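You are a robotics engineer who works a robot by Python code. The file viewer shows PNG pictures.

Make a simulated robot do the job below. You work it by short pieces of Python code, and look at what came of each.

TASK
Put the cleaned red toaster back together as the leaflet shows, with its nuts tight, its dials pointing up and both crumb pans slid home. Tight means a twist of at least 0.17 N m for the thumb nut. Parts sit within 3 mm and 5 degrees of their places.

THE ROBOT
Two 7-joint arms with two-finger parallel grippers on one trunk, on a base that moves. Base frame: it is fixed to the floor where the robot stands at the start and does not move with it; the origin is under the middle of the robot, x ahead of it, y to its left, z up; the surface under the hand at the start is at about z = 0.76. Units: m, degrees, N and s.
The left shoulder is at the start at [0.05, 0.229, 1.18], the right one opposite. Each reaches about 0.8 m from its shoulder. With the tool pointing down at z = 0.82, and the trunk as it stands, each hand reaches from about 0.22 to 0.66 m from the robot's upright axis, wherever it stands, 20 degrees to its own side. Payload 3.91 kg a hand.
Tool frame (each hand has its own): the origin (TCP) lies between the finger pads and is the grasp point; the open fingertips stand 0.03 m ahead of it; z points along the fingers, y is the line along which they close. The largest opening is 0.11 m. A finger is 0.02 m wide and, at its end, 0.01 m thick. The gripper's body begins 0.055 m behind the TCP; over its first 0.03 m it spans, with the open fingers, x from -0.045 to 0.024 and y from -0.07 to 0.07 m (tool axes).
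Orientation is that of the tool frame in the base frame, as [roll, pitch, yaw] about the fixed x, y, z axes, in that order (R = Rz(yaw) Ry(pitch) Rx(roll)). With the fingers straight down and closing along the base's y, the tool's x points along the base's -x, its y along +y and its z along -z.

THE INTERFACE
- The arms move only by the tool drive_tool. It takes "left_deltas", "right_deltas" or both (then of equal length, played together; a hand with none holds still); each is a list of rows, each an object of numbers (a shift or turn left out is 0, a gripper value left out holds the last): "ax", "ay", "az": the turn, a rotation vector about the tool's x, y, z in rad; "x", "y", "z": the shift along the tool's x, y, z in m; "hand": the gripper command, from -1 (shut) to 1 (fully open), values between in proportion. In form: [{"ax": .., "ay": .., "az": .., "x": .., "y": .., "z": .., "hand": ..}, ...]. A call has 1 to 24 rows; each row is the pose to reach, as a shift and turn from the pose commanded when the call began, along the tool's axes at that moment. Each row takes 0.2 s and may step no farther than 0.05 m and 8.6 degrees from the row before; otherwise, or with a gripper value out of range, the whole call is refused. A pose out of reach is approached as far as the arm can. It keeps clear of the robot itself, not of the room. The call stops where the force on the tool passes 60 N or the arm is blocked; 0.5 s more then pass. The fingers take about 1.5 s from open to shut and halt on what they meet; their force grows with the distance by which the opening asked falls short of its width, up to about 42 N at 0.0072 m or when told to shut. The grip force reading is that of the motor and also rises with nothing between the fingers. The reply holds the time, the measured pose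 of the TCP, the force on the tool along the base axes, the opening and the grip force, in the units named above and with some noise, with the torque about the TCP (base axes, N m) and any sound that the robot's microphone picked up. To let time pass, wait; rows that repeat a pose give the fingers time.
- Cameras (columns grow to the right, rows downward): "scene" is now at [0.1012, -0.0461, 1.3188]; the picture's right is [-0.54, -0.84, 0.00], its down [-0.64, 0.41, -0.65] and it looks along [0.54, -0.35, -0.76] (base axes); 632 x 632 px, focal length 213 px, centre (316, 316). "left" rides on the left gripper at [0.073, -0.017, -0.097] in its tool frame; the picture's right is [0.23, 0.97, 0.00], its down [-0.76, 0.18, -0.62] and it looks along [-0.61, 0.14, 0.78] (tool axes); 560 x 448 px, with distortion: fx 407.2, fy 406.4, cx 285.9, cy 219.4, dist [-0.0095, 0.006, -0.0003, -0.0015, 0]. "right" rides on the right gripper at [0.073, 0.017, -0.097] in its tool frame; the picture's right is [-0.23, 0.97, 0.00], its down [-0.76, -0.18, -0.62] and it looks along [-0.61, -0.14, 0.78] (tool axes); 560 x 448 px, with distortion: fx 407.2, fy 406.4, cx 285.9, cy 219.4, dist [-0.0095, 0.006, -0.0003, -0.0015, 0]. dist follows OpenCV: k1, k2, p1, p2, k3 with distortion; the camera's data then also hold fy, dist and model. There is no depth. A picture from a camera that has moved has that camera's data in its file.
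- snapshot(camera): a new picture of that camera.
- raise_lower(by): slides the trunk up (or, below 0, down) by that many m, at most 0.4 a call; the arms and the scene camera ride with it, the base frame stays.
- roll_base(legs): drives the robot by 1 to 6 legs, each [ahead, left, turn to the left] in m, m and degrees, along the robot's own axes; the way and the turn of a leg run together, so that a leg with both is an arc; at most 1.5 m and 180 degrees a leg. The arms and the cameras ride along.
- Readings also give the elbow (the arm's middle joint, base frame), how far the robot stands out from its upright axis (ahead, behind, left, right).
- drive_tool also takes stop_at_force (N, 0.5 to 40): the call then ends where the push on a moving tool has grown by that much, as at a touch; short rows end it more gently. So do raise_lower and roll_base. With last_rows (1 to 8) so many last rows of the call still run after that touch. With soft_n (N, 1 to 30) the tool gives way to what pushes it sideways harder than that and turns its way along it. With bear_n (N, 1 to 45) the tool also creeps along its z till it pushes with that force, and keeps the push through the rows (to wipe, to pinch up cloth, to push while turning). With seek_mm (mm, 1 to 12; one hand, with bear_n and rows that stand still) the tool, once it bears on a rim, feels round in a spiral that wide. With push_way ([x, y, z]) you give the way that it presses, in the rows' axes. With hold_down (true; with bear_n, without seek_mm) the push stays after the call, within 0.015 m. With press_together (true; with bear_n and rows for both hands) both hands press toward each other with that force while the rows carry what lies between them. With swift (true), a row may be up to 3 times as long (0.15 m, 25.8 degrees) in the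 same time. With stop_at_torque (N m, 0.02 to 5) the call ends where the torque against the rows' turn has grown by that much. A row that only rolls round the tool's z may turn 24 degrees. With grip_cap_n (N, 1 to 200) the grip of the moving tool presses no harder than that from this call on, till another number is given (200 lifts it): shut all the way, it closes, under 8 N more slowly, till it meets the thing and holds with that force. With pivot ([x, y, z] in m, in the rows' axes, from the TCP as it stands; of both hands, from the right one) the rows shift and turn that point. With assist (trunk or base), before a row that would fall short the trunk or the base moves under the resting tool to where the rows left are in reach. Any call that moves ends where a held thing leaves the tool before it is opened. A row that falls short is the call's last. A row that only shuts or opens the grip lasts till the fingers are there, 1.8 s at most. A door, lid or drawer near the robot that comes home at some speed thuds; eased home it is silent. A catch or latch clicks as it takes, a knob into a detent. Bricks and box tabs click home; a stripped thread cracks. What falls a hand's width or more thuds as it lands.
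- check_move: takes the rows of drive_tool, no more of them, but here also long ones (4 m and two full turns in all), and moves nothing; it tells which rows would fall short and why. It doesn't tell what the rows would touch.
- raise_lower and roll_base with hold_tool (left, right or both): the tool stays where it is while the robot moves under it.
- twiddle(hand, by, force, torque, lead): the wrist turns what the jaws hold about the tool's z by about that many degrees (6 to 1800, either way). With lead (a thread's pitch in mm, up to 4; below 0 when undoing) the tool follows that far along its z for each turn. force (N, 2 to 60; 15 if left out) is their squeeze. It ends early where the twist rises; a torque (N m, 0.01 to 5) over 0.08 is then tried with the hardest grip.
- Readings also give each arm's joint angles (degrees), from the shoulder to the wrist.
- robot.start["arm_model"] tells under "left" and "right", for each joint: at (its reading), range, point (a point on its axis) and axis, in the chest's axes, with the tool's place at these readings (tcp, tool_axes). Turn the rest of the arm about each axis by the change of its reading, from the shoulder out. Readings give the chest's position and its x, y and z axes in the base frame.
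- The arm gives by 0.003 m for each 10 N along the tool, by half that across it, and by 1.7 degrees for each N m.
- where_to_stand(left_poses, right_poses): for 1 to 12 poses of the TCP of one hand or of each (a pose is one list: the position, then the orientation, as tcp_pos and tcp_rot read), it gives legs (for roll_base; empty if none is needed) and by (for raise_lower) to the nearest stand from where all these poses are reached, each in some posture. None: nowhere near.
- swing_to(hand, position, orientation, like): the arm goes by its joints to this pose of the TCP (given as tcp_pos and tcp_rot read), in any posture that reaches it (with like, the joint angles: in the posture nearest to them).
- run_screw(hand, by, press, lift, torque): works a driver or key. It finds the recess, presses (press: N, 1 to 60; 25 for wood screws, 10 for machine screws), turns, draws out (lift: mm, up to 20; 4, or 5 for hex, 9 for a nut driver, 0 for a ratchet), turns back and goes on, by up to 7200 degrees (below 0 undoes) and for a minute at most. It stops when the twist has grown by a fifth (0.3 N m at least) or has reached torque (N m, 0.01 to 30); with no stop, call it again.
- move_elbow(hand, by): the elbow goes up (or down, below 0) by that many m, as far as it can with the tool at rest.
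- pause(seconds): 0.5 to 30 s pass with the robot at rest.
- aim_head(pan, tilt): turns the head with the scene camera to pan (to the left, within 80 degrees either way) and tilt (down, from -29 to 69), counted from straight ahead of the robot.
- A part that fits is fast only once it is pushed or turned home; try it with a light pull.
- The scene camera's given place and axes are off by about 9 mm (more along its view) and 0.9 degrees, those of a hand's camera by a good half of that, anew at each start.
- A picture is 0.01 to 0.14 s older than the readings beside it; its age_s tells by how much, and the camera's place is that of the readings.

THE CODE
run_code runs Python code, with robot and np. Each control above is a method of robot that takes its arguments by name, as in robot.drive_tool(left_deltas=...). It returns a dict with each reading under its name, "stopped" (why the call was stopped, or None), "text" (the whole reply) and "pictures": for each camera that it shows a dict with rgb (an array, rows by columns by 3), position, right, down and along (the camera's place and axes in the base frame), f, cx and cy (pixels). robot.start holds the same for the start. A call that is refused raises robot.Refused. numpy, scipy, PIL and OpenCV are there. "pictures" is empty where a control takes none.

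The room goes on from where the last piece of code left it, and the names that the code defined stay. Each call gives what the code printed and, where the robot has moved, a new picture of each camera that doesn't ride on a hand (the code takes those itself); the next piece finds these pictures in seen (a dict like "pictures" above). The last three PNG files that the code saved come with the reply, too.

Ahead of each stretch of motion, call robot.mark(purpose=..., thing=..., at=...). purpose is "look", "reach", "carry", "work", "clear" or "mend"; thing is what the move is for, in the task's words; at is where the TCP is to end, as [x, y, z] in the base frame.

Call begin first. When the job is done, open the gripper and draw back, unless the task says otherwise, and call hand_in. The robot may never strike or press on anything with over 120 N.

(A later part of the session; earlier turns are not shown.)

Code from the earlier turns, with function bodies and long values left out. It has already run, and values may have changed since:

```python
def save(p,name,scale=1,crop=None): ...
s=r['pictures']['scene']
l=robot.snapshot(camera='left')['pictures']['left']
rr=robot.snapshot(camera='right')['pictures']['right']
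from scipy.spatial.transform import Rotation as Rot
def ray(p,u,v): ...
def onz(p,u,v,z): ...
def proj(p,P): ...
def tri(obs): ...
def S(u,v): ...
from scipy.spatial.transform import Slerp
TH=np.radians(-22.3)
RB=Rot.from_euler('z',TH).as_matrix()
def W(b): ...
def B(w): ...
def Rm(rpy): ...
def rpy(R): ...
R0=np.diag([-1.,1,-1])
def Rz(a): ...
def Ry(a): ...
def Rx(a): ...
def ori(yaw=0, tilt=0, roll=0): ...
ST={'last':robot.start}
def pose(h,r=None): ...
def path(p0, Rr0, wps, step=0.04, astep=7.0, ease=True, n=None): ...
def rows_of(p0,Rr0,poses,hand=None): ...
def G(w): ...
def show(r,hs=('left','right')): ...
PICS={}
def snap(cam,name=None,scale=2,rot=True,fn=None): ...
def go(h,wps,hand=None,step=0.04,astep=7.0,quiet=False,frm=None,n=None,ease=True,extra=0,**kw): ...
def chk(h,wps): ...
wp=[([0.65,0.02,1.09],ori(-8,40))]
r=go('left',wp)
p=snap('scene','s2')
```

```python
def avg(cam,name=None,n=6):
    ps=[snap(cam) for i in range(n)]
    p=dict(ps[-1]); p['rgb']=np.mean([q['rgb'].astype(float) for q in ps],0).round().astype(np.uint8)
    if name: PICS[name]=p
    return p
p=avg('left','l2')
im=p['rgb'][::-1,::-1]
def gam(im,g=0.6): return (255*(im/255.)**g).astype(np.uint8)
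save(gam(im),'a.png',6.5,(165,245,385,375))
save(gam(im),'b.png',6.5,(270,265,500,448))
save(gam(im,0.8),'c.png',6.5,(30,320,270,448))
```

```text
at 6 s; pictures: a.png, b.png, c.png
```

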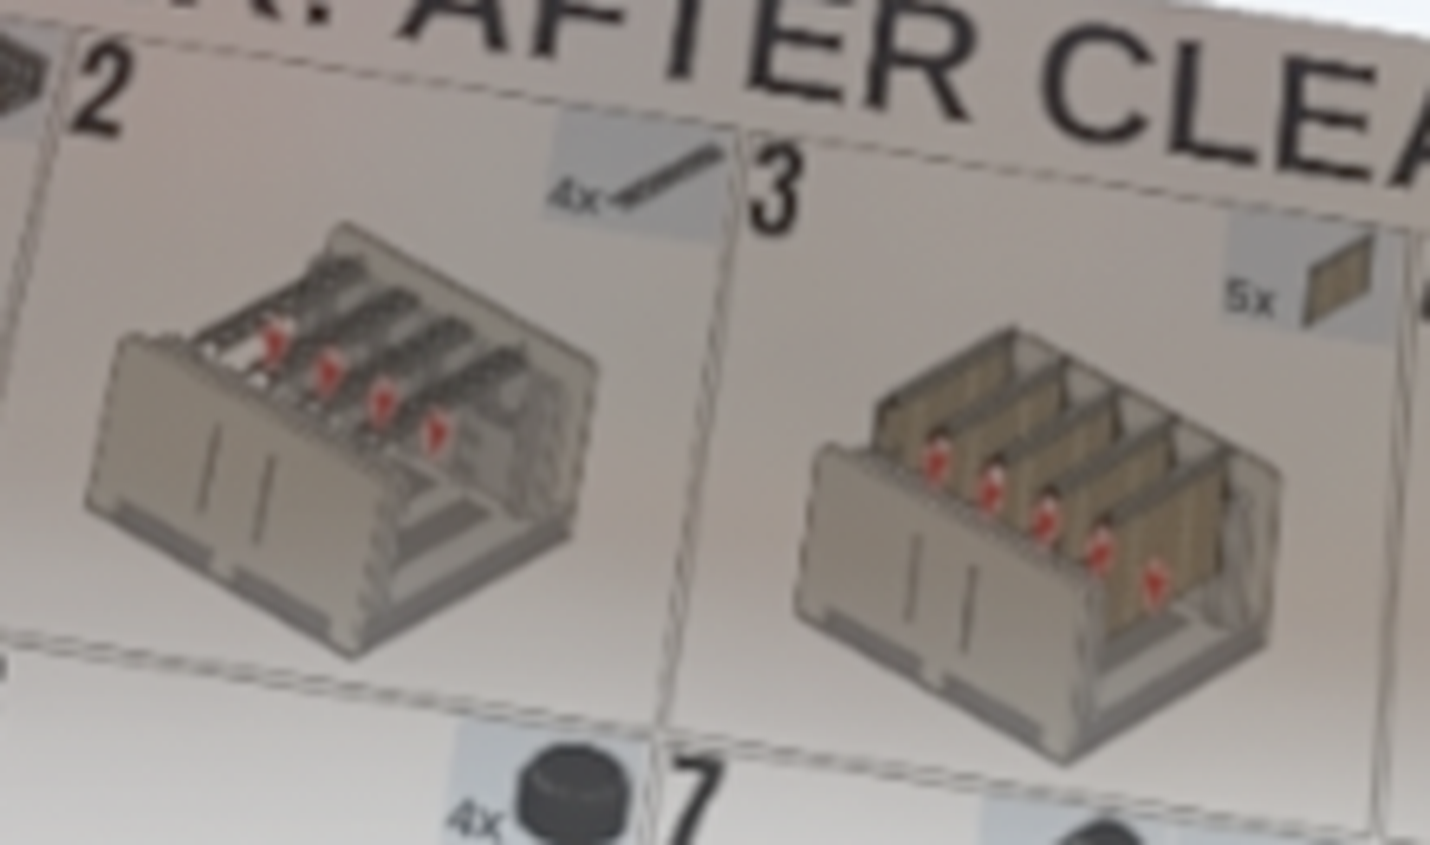

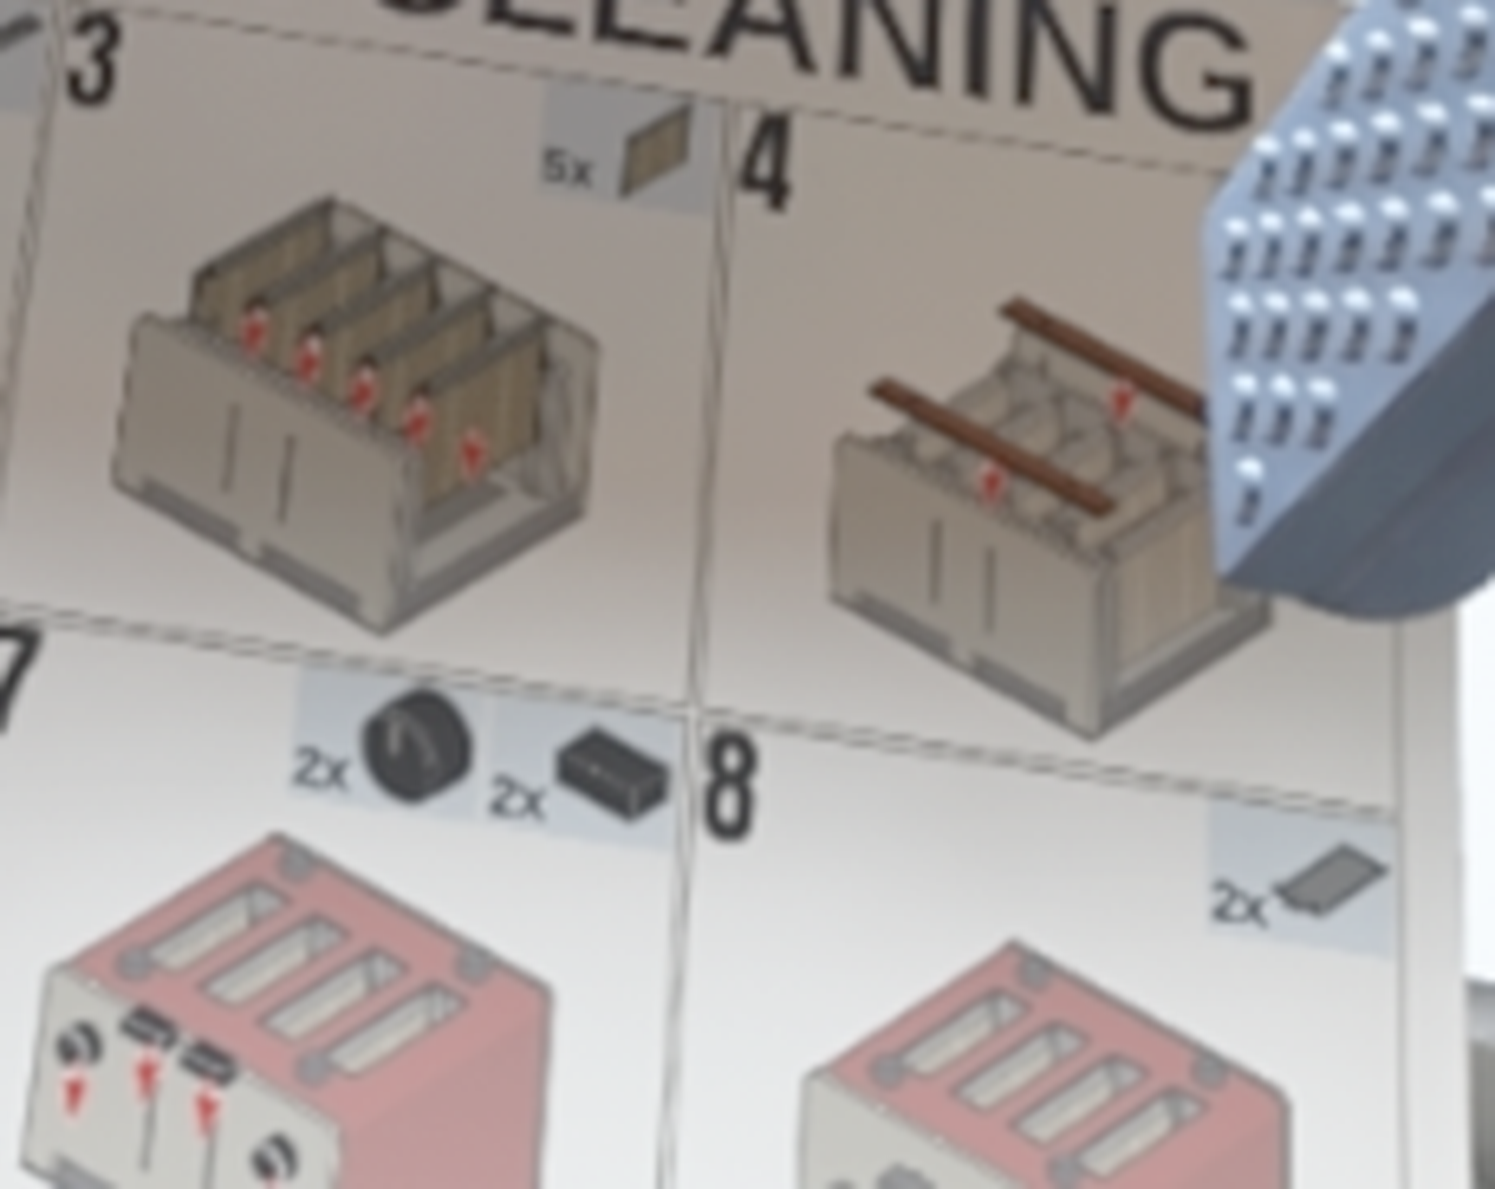

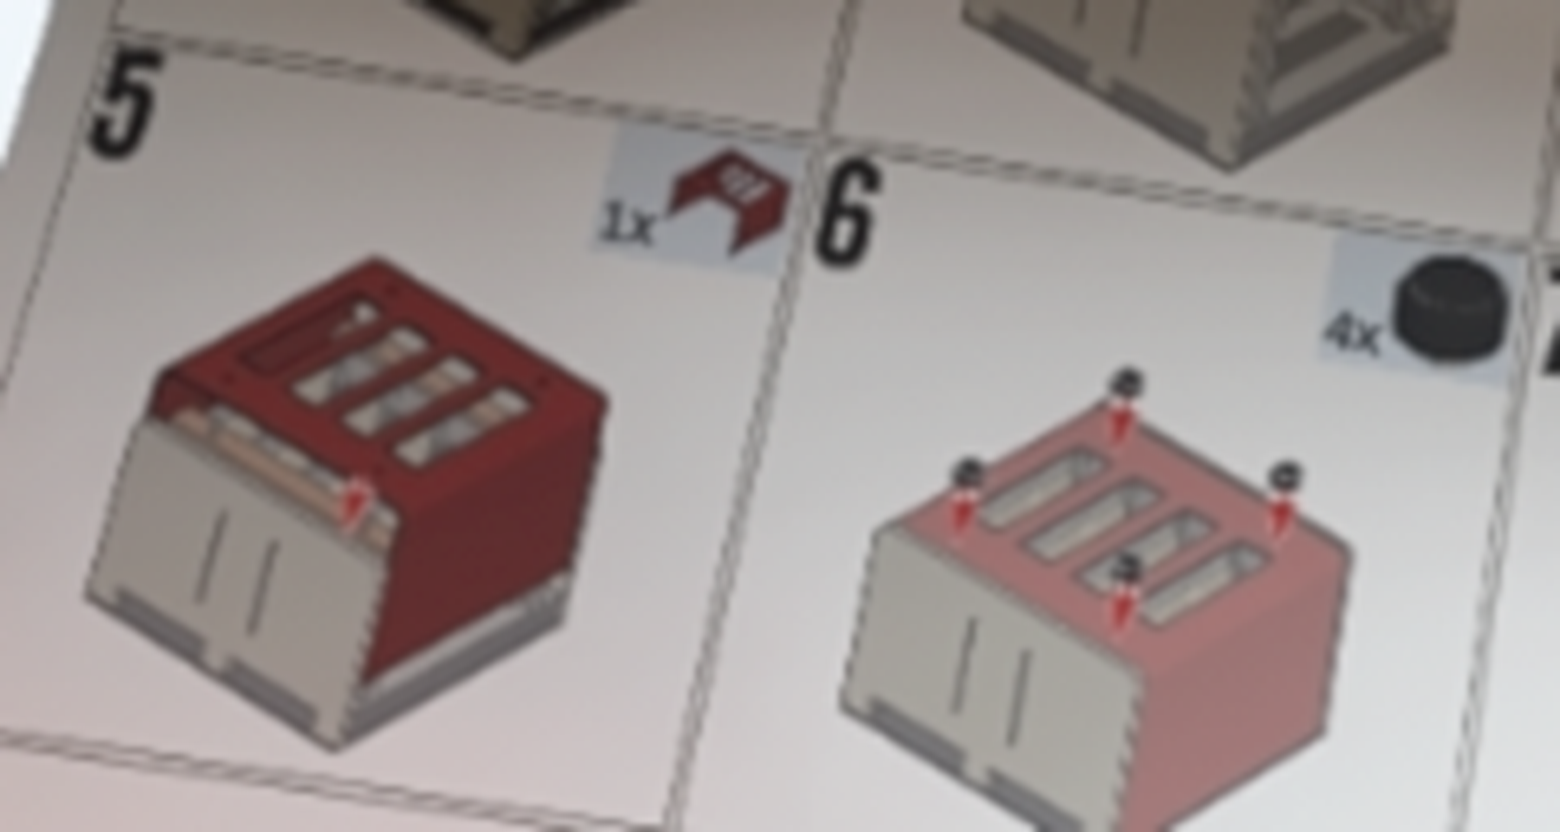

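```python
wp=[([0.63,0.05,1.05],ori(-16,17))]
robot.mark(purpose='look',thing='leaflet',at=list(W(wp[-1][0])))
r=go('left',wp)
p=avg('left','l3'); save(gam(p['rgb'][::-1,::-1],0.8),'l.png',2.8)
```

```text
left B [0.6287 0.0487 1.0485] rot [  0.1 -17.  -16.1] F [-0.2 -0.3  0.1] M [ 0.03 -0.01 -0.01] w 0.11 gf 0.1 q [96.2, 37.7, -90.5, 80.9, -93.5, 79.0, -152.2]
  > left joints allow a turn about the tool's z of: [20.0, -320.0]
at 7 s; pictures: scene, l.png
```

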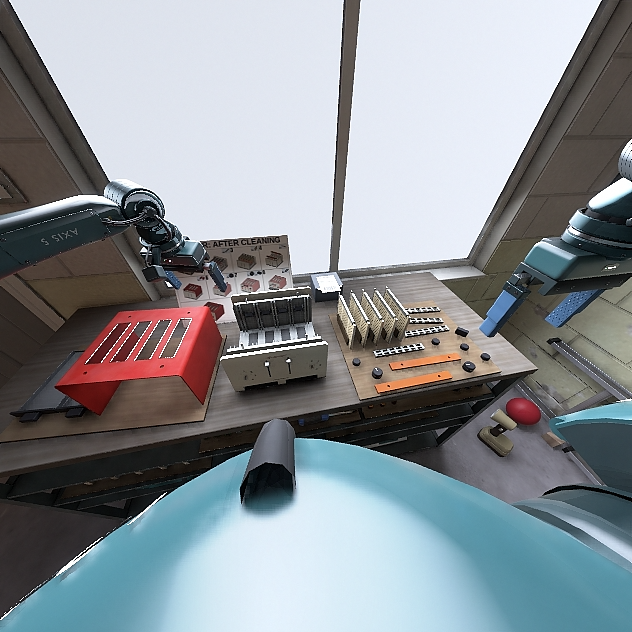

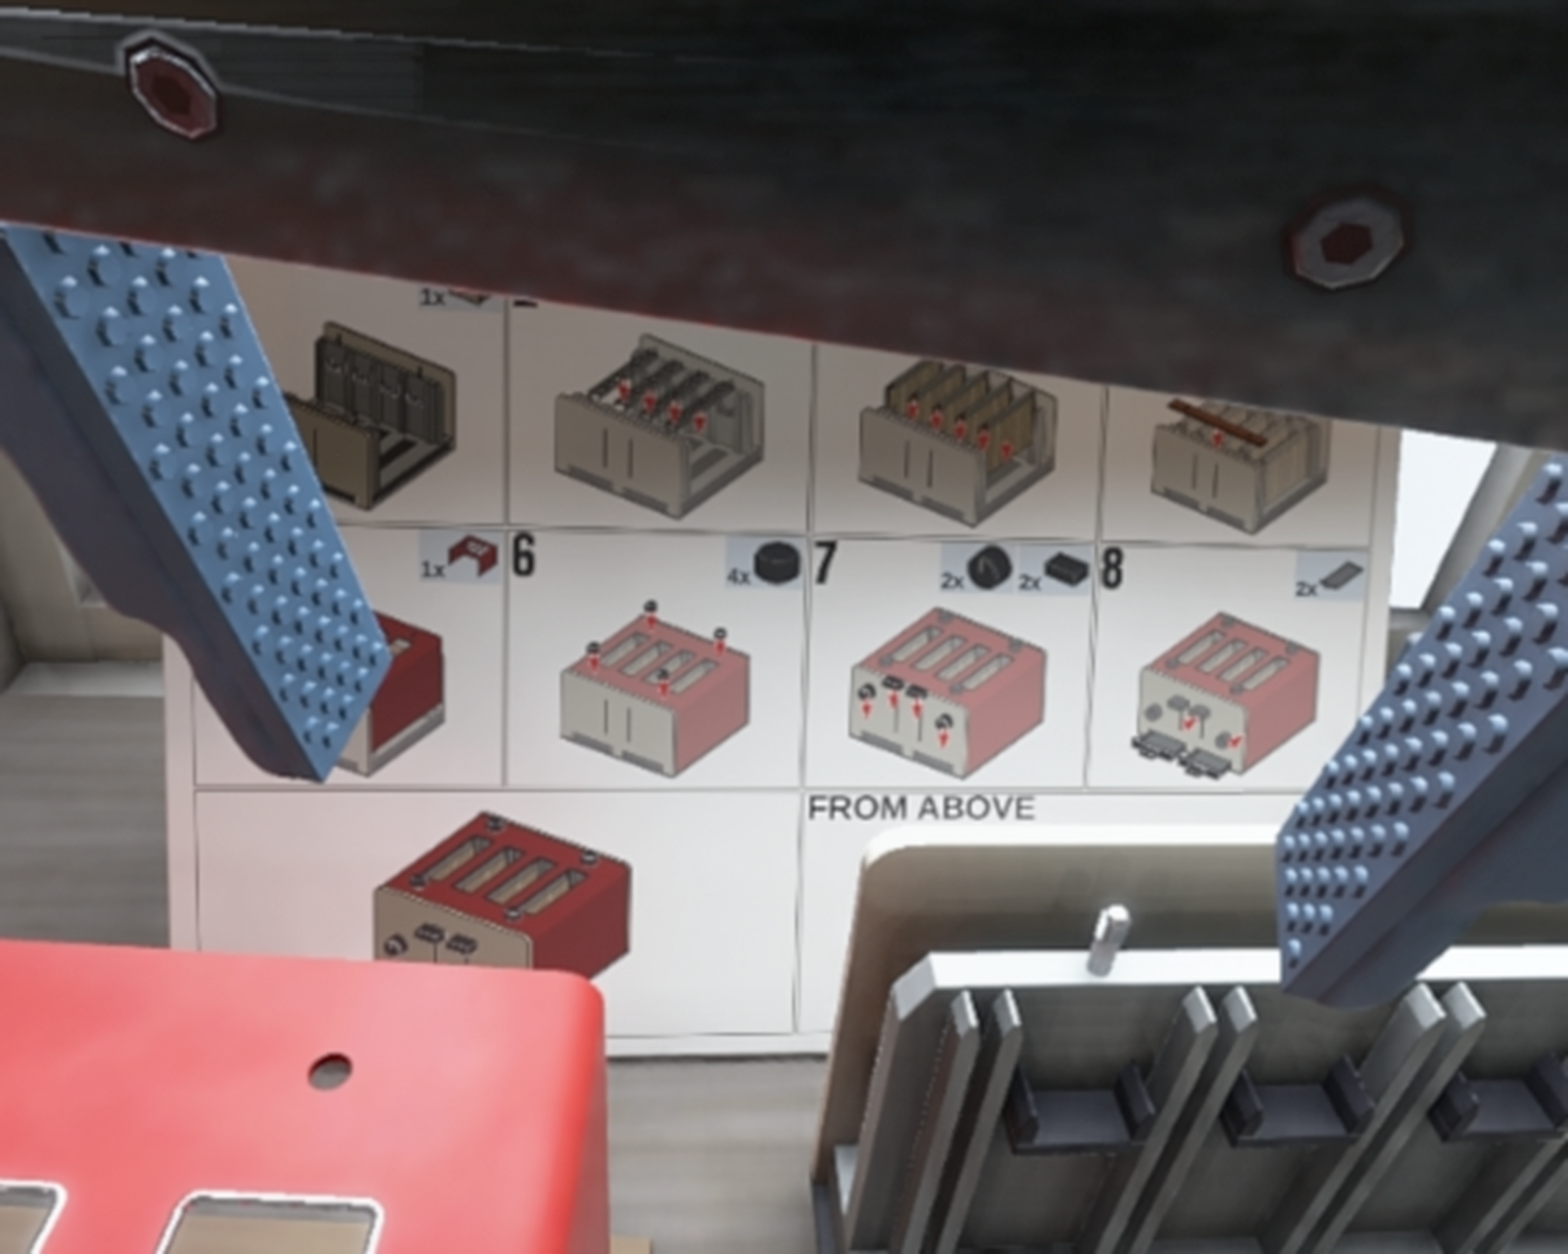

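```python
def camrel(p,r,h):
    t,R=pose(h,r); C=np.stack([p['right'],p['down'],p['along']],1)
    return R.T@(np.array(p['position'])-t),R.T@C
print(camrel(l,robot.start,'left')); print(camrel(PICS['l3'],ST['last'],'left')); print(camrel(rr,robot.start,'right'))
print(camrel(snap('right'),ST['last'],'right'))
r1=PICS['r1'];s2=PICS['s2'];l1=PICS['l1'];l3=PICS['l3']
def S2(u,v): return (200+u/4,250+v/4)
def T(*obs):
    X,e=tri(obs); return B(X),e
print('barhole',T((r1,775/2,141/2),(s2,*S2(755,544))))
print('barhole',T((r1,496/2,212/2),(s2,*S2(957,503))))
print('barhole',T((r1,664/2,266/2),(s2,*S2(808,457))))
print('barhole',T((r1,413/2,318/2),(s2,*S2(996,428))))
print('matcorner',T((r1,940/2,60/2),(s2,*S2(640,598))),T((r1,173/2,256/2),(s2,*S2(1206,489))))
print('stud FR',T((l1,490/2,300/2),(rr,592/2,360/2)))
print('mat back',T((l1,263/2,466/2),(rr,380/2,484/2)))
print('nut',T((l1,175/2,61/2),(rr,322/2,177/2)))
print('FR',T((l1,420/2,44/2),(rr,510/2,150/2)))
for uv in [(785,320),(525,372),(597,432),(368,476),(608,503),(386,514),(590,552),(381,574)]:
    print(B(onz(r1,uv[0]/2,uv[1]/2,0.775)))
```

```text
(array([ 0.0733, -0.0169, -0.0971]), array([[ 0.226 , -0.7611, -0.6078],
       [ 0.9742,  0.1766,  0.141 ],
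       [ 0.    , -0.6241,  0.7814]]))
(array([ 0.0731, -0.0166, -0.0971]), array([[ 0.2287, -0.7617, -0.6063],
       [ 0.9735,  0.18  ,  0.141 ],
       [ 0.0017, -0.6225,  0.7826]]))
(array([ 0.072 ,  0.0192, -0.0994]), array([[-0.2297, -0.761 , -0.6068],
       [ 0.9733, -0.1798, -0.143 ],
       [-0.0004, -0.6234,  0.7819]]))
(array([ 0.0723,  0.0152, -0.0989]), array([[-0.2264, -0.7614, -0.6074],
       [ 0.974 , -0.177 , -0.1413],
       [ 0.    , -0.6237,  0.7816]]))
barhole (array([ 0.4245, -0.4194,  0.7828]), [array([2.2, 7. ]), array([1.3, 2.8])])
barhole (array([ 0.4293, -0.5784,  0.7829]), [array([3. , 6.7]), array([1.7, 2.7])])
barhole (array([ 0.4861, -0.4904,  0.7809]), [array([2.2, 6.6]), array([1.2, 2.7])])
barhole (array([ 0.4863, -0.6503,  0.7801]), [array([2.8, 6.3]), array([1.5, 2.6])])
matcorner (array([ 0.405 , -0.3302,  0.7736]), [array([1.9, 7.4]), array([1.2, 2.9])]) (array([ 0.4135, -0.7775,  0.7744]), [array([3.8, 5.2]), array([2.1, 2.1])])
stud FR (array([ 0.5039, -0.205 ,  0.948 ]), [array([ 2.4, -2.9]), array([-1.8,  2.3])])
mat back (array([ 0.6955, -0.3081,  0.8328]), [array([ 0.4, -3.1]), array([-0.2,  2.6])])
nut (array([ 0.4946, -0.3416,  0.8275]), [array([ 1.8, -2.4]), array([-1.3,  1.9])])
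FR (array([ 0.4723, -0.2506,  0.8081]), [array([ 1.7, -1.4]), array([-1.4,  1.2])])
[ 0.5345 -0.4225  0.775 ]
[ 0.5353 -0.594   0.775 ]
[ 0.5958 -0.558   0.775 ]
[ 0.5977 -0.7305  0.775 ]
[ 0.6645 -0.5641  0.775 ]
[ 0.6371 -0.7318  0.775 ]
[ 0.7136 -0.5888  0.775 ]
[ 0.7    -0.7606  0.775 ]
at 7 s; pictures: none, as the robot has not moved
```

```python
def orth(M):
    U,_,Vt=np.linalg.svd(M); return U@Vt
a_=np.radians(13.13); t_=np.radians(38.6)
def mount(sg):
    e=np.array([np.cos(a_),sg*np.sin(a_),0]); rt=np.array([-sg*np.sin(a_),np.cos(a_),0])
    al=-np.sin(t_)*e+np.array([0,0,np.cos(t_)]); dn=np.cross(al,rt)
    return np.array([0.073,sg*0.017,-0.097]),np.stack([rt,dn,al],1)
MNT={'left':mount(-1),'right':mount(1)}
print(MNT)
def toolpose(p,h):
    C=orth(np.stack([p['right'],p['down'],p['along']],1)); t,M=MNT[h]
    R=C@M.T; return np.array(p['position'])-R@t,R
def pose(h,r=None):
    if r is not None: return np.array(r[h+'_tcp_pos'],float),Rm(r[h+'_tcp_rot'])
    return toolpose(robot.snapshot(camera=h)['pictures'][h],h)
def show(r,hs=('left','right')):
    if r.get('stopped'): print('STOPPED:',r['stopped'])
    for h in hs:
        p,R=pose(h)
        print(h,'B',B(p),'rot',np.round(rpy(RB.T@R@R0.T),2),'F',np.round(B(r[h+'_force']),1),'M',np.round(B(r[h+'_moment']),2),'w',r[h+'_grip_width'],'gf',r[h+'_finger_force'],'q',r[h+'_joint angles'])
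    for ln in r['text'].split('\n'):
        if not any(ln.startswith(k) for k in ('left_','right_','clock','trunk travel','robot x','stands out','chest','head pan')): print('  >',ln)
show(ST['last'])
AM=robot.start['arm_model']
def fk(h,q,r=None):
    m=AM[h]; R=np.eye(3); t=np.zeros(3); pts=[]
    for i in range(7):
        a=np.array(m['axis'][i]);a=a/np.linalg.norm(a); p=np.array(m['point'][i]); Q=Rot.from_rotvec(a*np.radians(q[i]-m['at'][i])).as_matrix()
        pts.append(R@p+t); t=t+R@(p-Q@p); R=R@Q
    r=r or ST['last']; C=np.array(r['chest axes']).T; c=np.array(r['chest position'])
    return c+C@(R@np.array(m['tcp'])+t), C@R@np.array(m['tool_axes']).T,[c+C@p for p in pts]
def ik(h,wps,q=None):
    q=np.array(ST['last'][h+'_joint angles'] if q is None else q,float)
    p0,Rr,_=fk(h,q)
    for p,R in path(p0,Rr,[(W(w[0]),w[1]) for w in wps],0.02,4,False):
        for it in range(4):
            pp,RR,_=fk(h,q); e=np.r_[p-pp,0.3*Rot.from_matrix(R@RR.T).as_rotvec()]
            J=np.zeros((6,7))
            for i in range(7):
                dq=q.copy();dq[i]+=0.1;p2,R2,_=fk(h,dq);J[:,i]=np.r_[p2-pp,0.3*Rot.from_matrix(R2@RR.T).as_rotvec()]/0.1
            q=q+J.T@np.linalg.solve(J@J.T+1e-8*np.eye(6),e)
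    return np.round(q,0)
def lookat(h,C,target,Rinit,px=(286,150)):
    t,M=MNT[h]; d=M@np.array([(px[0]-286)/407,(px[1]-219)/407,1]); d/=np.linalg.norm(d)
    w=W(np.array(target)-np.array(C)); w/=np.linalg.norm(w); a=Rinit@d
    ax=np.cross(a,w); R=Rot.from_rotvec(ax/np.linalg.norm(ax)*np.arccos(a@w)).as_matrix()@Rinit
    return B(W(C)-R@t),R
pk=lookat('left',(0.52,0.17,1.14),(0.66,-0.11,0.88),ori(-25))
print(pk[0],rpy(RB.T@pk[1]@R0.T),ik('left',[pk])); chk('left',[pk])
wpr=[([0.45,-0.6,1.08],ori(-90)),([0.55,-0.66,1.03],ori(-180)),([0.6,-0.68,0.98],ori(90))]
print(ik('right',wpr)); chk('right',wpr)
```

```text
{'left': (array([ 0.073, -0.017, -0.097]), array([[ 0.2272, -0.7611, -0.6076],
       [ 0.9739,  0.1775,  0.1417],
       [ 0.    , -0.6239,  0.7815]])), 'right': (array([ 0.073,  0.017, -0.097]), array([[-0.2272, -0.7611, -0.6076],
       [ 0.9739, -0.1775, -0.1417],
       [ 0.    , -0.6239,  0.7815]]))}
left B [0.6286 0.0491 1.0484] rot [ -0.05 -16.92 -16.01] F [-0.2 -0.3  0.1] M [ 0.03 -0.01 -0.01] w 0.11 gf 0.1 q [96.2, 37.7, -90.5, 80.9, -93.5, 79.0, -152.2]
right B [ 0.3208 -0.5116  1.1299] rot [ 0.    0.11 -0.06] F [ 0.7  0.1 -0.2] M [-0.03 -0.03 -0.01] w 0.11 gf 0.0 q [58.4, 87.9, -26.5, 128.5, -69.7, 115.2, -135.5]
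  > left joints allow a turn about the tool's z of: [20.0, -320.0]
[0.5767 0.0842 1.0733] [-28.3279 -17.7804 -38.9986] [  89.   47.  -78.   72.  -62.   90. -196.]
left hand would fall short: row 1 (row 1: joint 7 at its end (1 is at the shoulder); short by 0.035 m and 22.0 degrees; another posture of the arm reaches the last pose; with assist the robot looks for a place from which the rows are in reach)
[  72.   41.  -34.   35. -135.  102.   72.]
right hand would fall short: row 3 (row 3: joint 7 at its end (1 is at the shoulder); short by 0.03 m and 104.0 degrees; another posture of the arm reaches the last pose; with assist the robot looks for a place from which the rows are in reach)
at 7 s; pictures: scene
```

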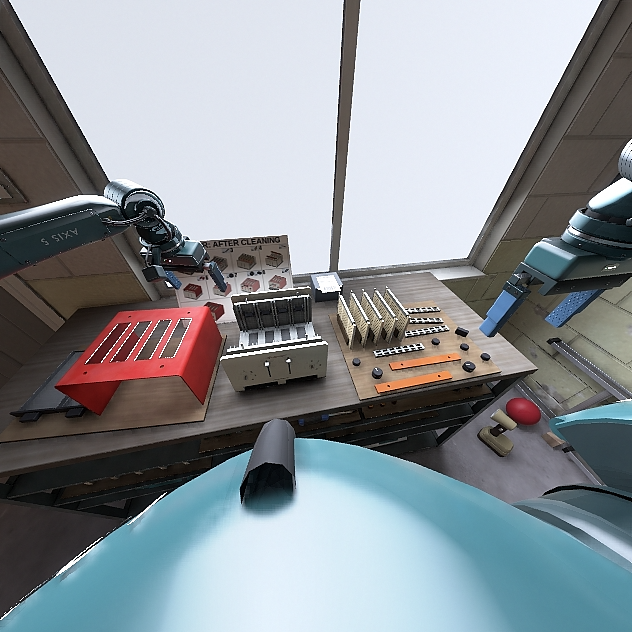

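```python
def wp2pose(w): return list(W(w[0]))+list(rpy(w[1]))
pk=lookat('left',(0.60,0.215,1.11),(0.60,-0.12,0.90),ori(-100,25))
print(pk[0],rpy(RB.T@pk[1]@R0.T))
pk0=(pk[0]+[-0.04,0.10,0.07],pk[1])
qq=ik('left',[([0.57,0.15,1.13],ori(60)),([0.55,0.18,1.13],ori(150)),([0.55,0.18,1.13],ori(220)),pk0]); print(qq)
rp=[([0.707,-0.675,0.80],ori(90,-25)),([0.6,-0.055,0.90],ori(180,-25)),([0.6,-0.055,1.0],ori(180,-25)),([0.535,-0.51,0.80],ori(90,-25))]
r=robot.where_to_stand(right_poses=[wp2pose(w) for w in rp]); print(r['text'])
```

```text
[0.6018 0.1025 1.0613] [  1.8332 -29.1221 -99.3725]
[105.  55. -93.  64. -57.  99.  96.]
legs: [[0.0, -0.075, 0.0], [0.0, 0.0, 30.0]]
by: -0.1
at 7 s; pictures: scene
```

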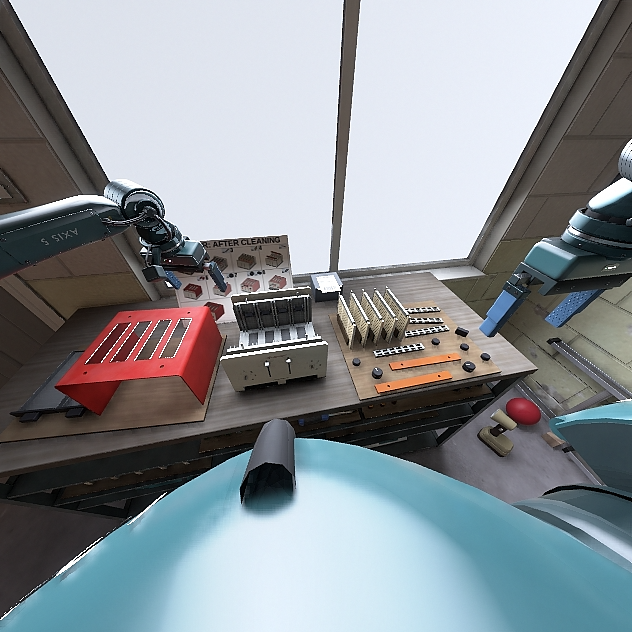

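```python
q0=np.array(ST['last']['left_joint angles'])
for f in np.linspace(0,1,6): print(B(fk('left',q0+(qq-q0)*f)[0]))
robot.mark(purpose='clear',thing='left hand to wait beside the toaster',at=list(W(pk0[0])))
r=robot.swing_to(hand='left',position=list(W(pk0[0])),orientation=list(rpy(pk0[1])),like=list(qq)); ST['last']=r; show(r,('left',))
p=avg('left','l4',3); save(gam(p['rgb'][::-1,::-1],0.8),'a.png',2.4)
robot.mark(purpose='reach',thing='rails',at=list(W([0.36,-0.61,1.06])))
r=robot.roll_base(legs=[[0.04,-0.10,0]]); ST['last']=r; print(r['stopped'],r['clock'],r['robot x, y, heading'],B(list(r['robot x, y, heading'][:2])+[0]))
r=robot.raise_lower(by=-0.07); ST['last']=r; show(r)
p=avg('left','l5',4); save(gam(p['rgb'][::-1,::-1],0.8),'l.png',2.4)
p=avg('right','r2',4); save(gam(p['rgb'][::-1,::-1],0.8),'r.png',2.4)
p=avg('scene','s3',3)
```

```text
[0.6301 0.0488 1.0487]
[0.6206 0.087  1.0587]
[0.6082 0.121  1.0717]
[0.5937 0.1515 1.0877]
[0.5777 0.1791 1.1064]
[0.5606 0.2051 1.1275]
left B [0.561  0.2022 1.1308] rot [  1.92 -29.21 -99.34] F [0.4 0.7 1.3] M [ 0.    0.02 -0.02] w 0.11 gf 0.1 q [104.4, 54.7, -91.2, 63.8, -57.5, 99.4, 96.6]
None 14.2 [-0.0217, -0.2608, -22.1] [ 0.0789 -0.2495  0.    ]
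left B [0.5975 0.1027 1.0612] rot [  2.02 -29.19 -99.23] F [-0.7 -0.5  0.6] M [ 0.01 -0.03 -0.02] w 0.11 gf 0.1 q [104.2, 54.7, -90.7, 63.8, -57.7, 99.6, 96.6]
right B [ 0.3604 -0.612   1.0601] rot [ 0.09 -0.02  0.05] F [-0.4  0.5  0.2] M [-0.02  0.    0.04] w 0.11 gf 0.2 q [59.1, 87.9, -27.1, 128.4, -69.7, 115.2, -135.5]
at 16 s; pictures: scene, a.png, l.png, r.png
```

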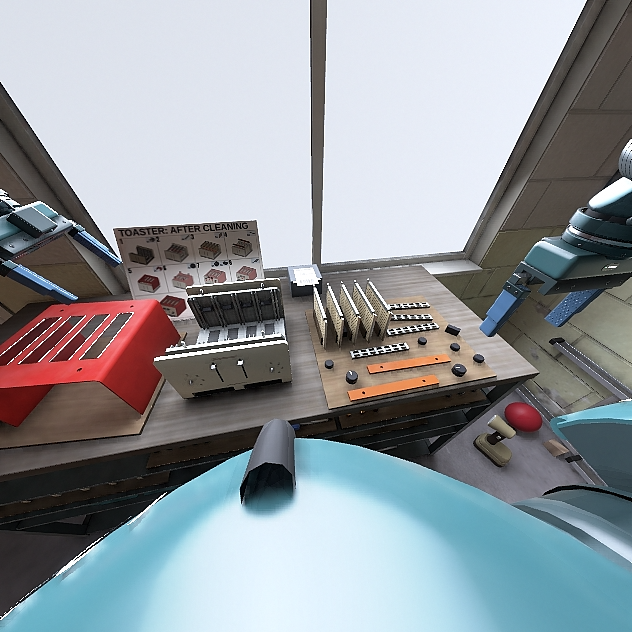

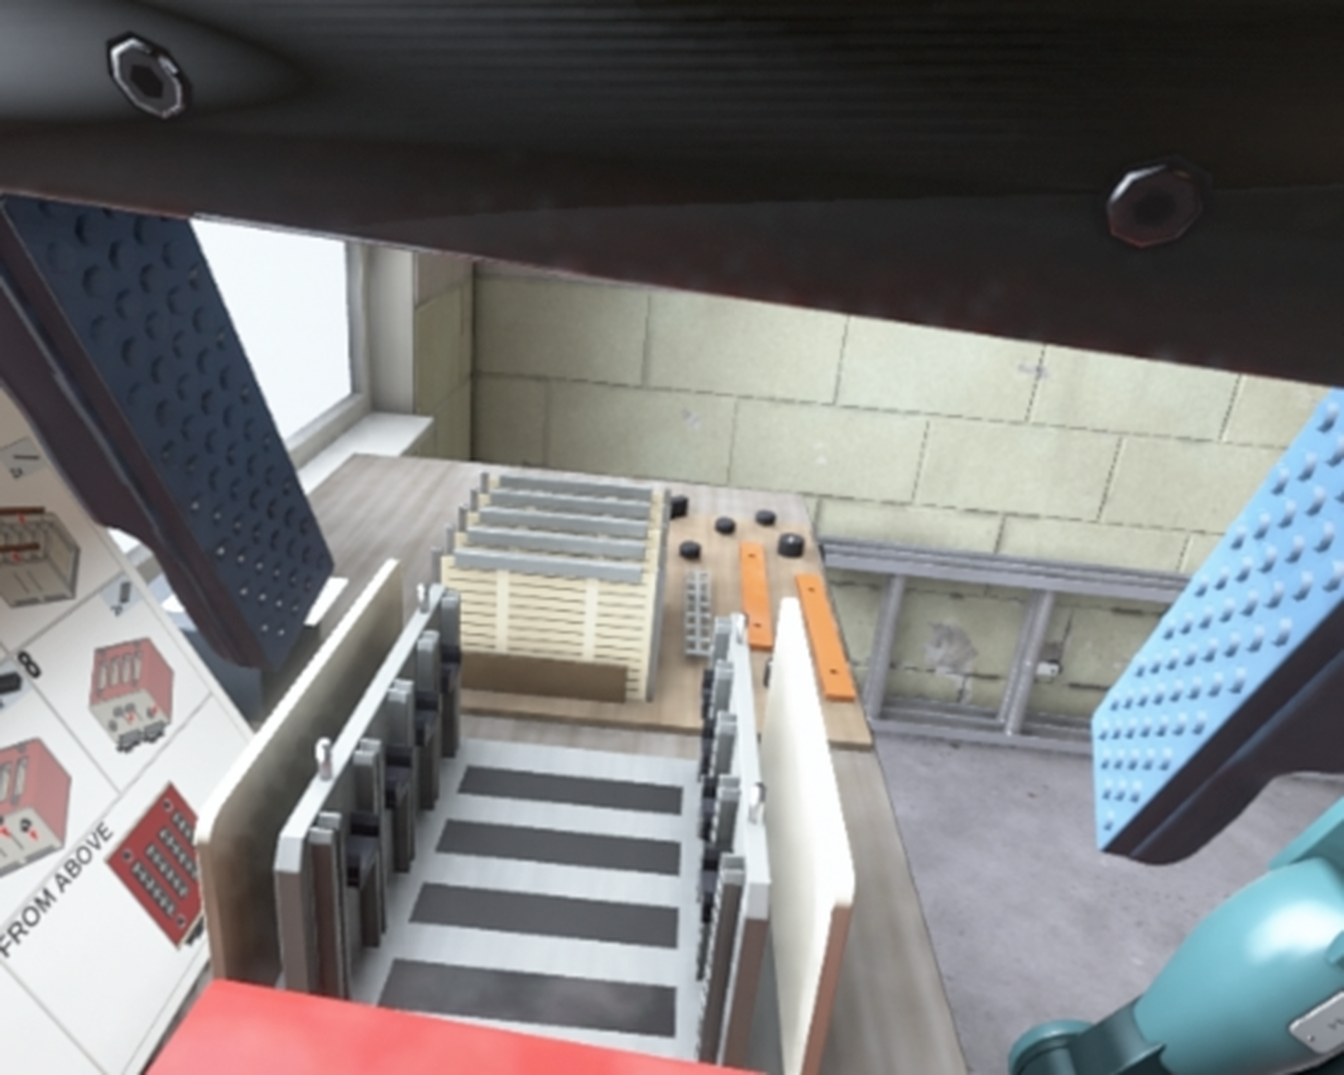

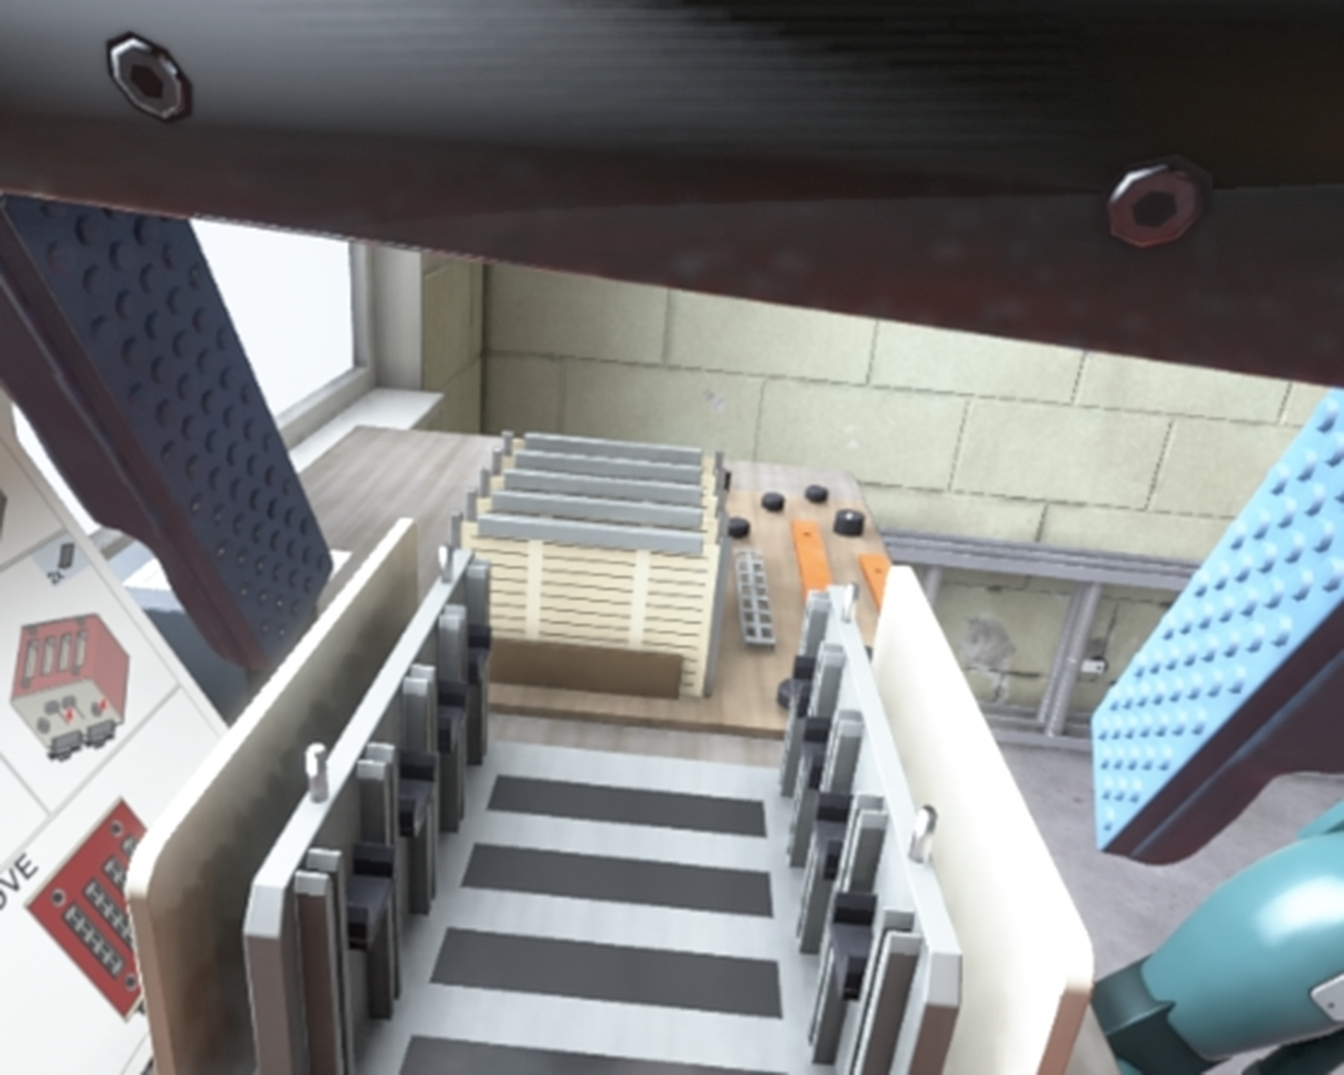

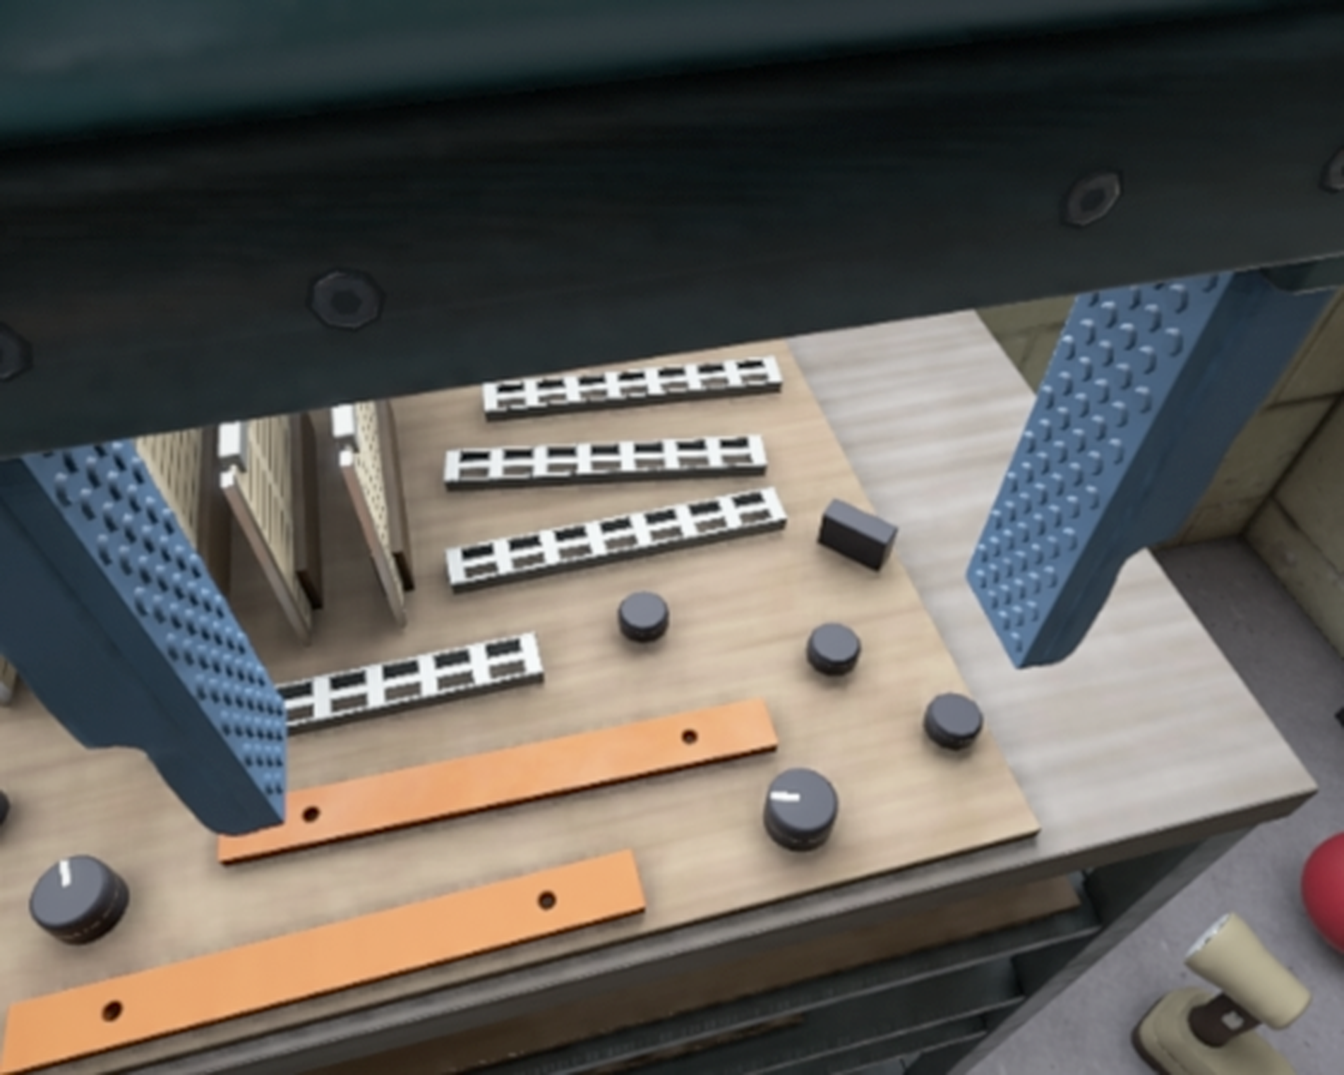

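```python
PICS['l0']=l;PICS['r0']=rr;PICS['s0']=s
pre=([0.597,-0.69,0.95],ori(90,-25))
qq=ik('right',[([0.45,-0.65,1.04],ori(-90)),([0.55,-0.68,1.0],ori(-180)),pre]); print(qq)
q0=np.array(ST['last']['right_joint angles'])
for f in np.linspace(0,1,6): print(B(fk('right',q0+(qq-q0)*f)[0]))
print(B(fk('right',qq)[2][3]))
robot.mark(purpose='reach',thing='rail',at=list(W(pre[0])))
r=robot.swing_to(hand='right',position=list(W(pre[0])),orientation=list(rpy(pre[1])),like=list(qq)); ST['last']=r; show(r,('right',))
p=avg('right','r3',4); save(gam(p['rgb'][::-1,::-1],0.8),'r.png',2.4)
```

```text
[  62.   48.  -43.   82. -139.  118.  101.]
[ 0.3611 -0.6113  1.0588]
[ 0.4239 -0.6338  1.0486]
[ 0.4803 -0.6546  1.03  ]
[ 0.5287 -0.6714  1.0047]
[ 0.5681 -0.6825  0.9759]
[ 0.5985 -0.687   0.9481]
[ 0.3288 -0.6979  1.0204]
right B [ 0.5968 -0.6892  0.9502] rot [-0.   25.31 90.04] F [ 0.6 -0.2  0.2] M [-0.   -0.02 -0.01] w 0.11 gf 0.0 q [66.4, 50.9, -51.1, 82.3, -133.7, 115.5, 104.2]
at 21 s; pictures: scene, r.png
```

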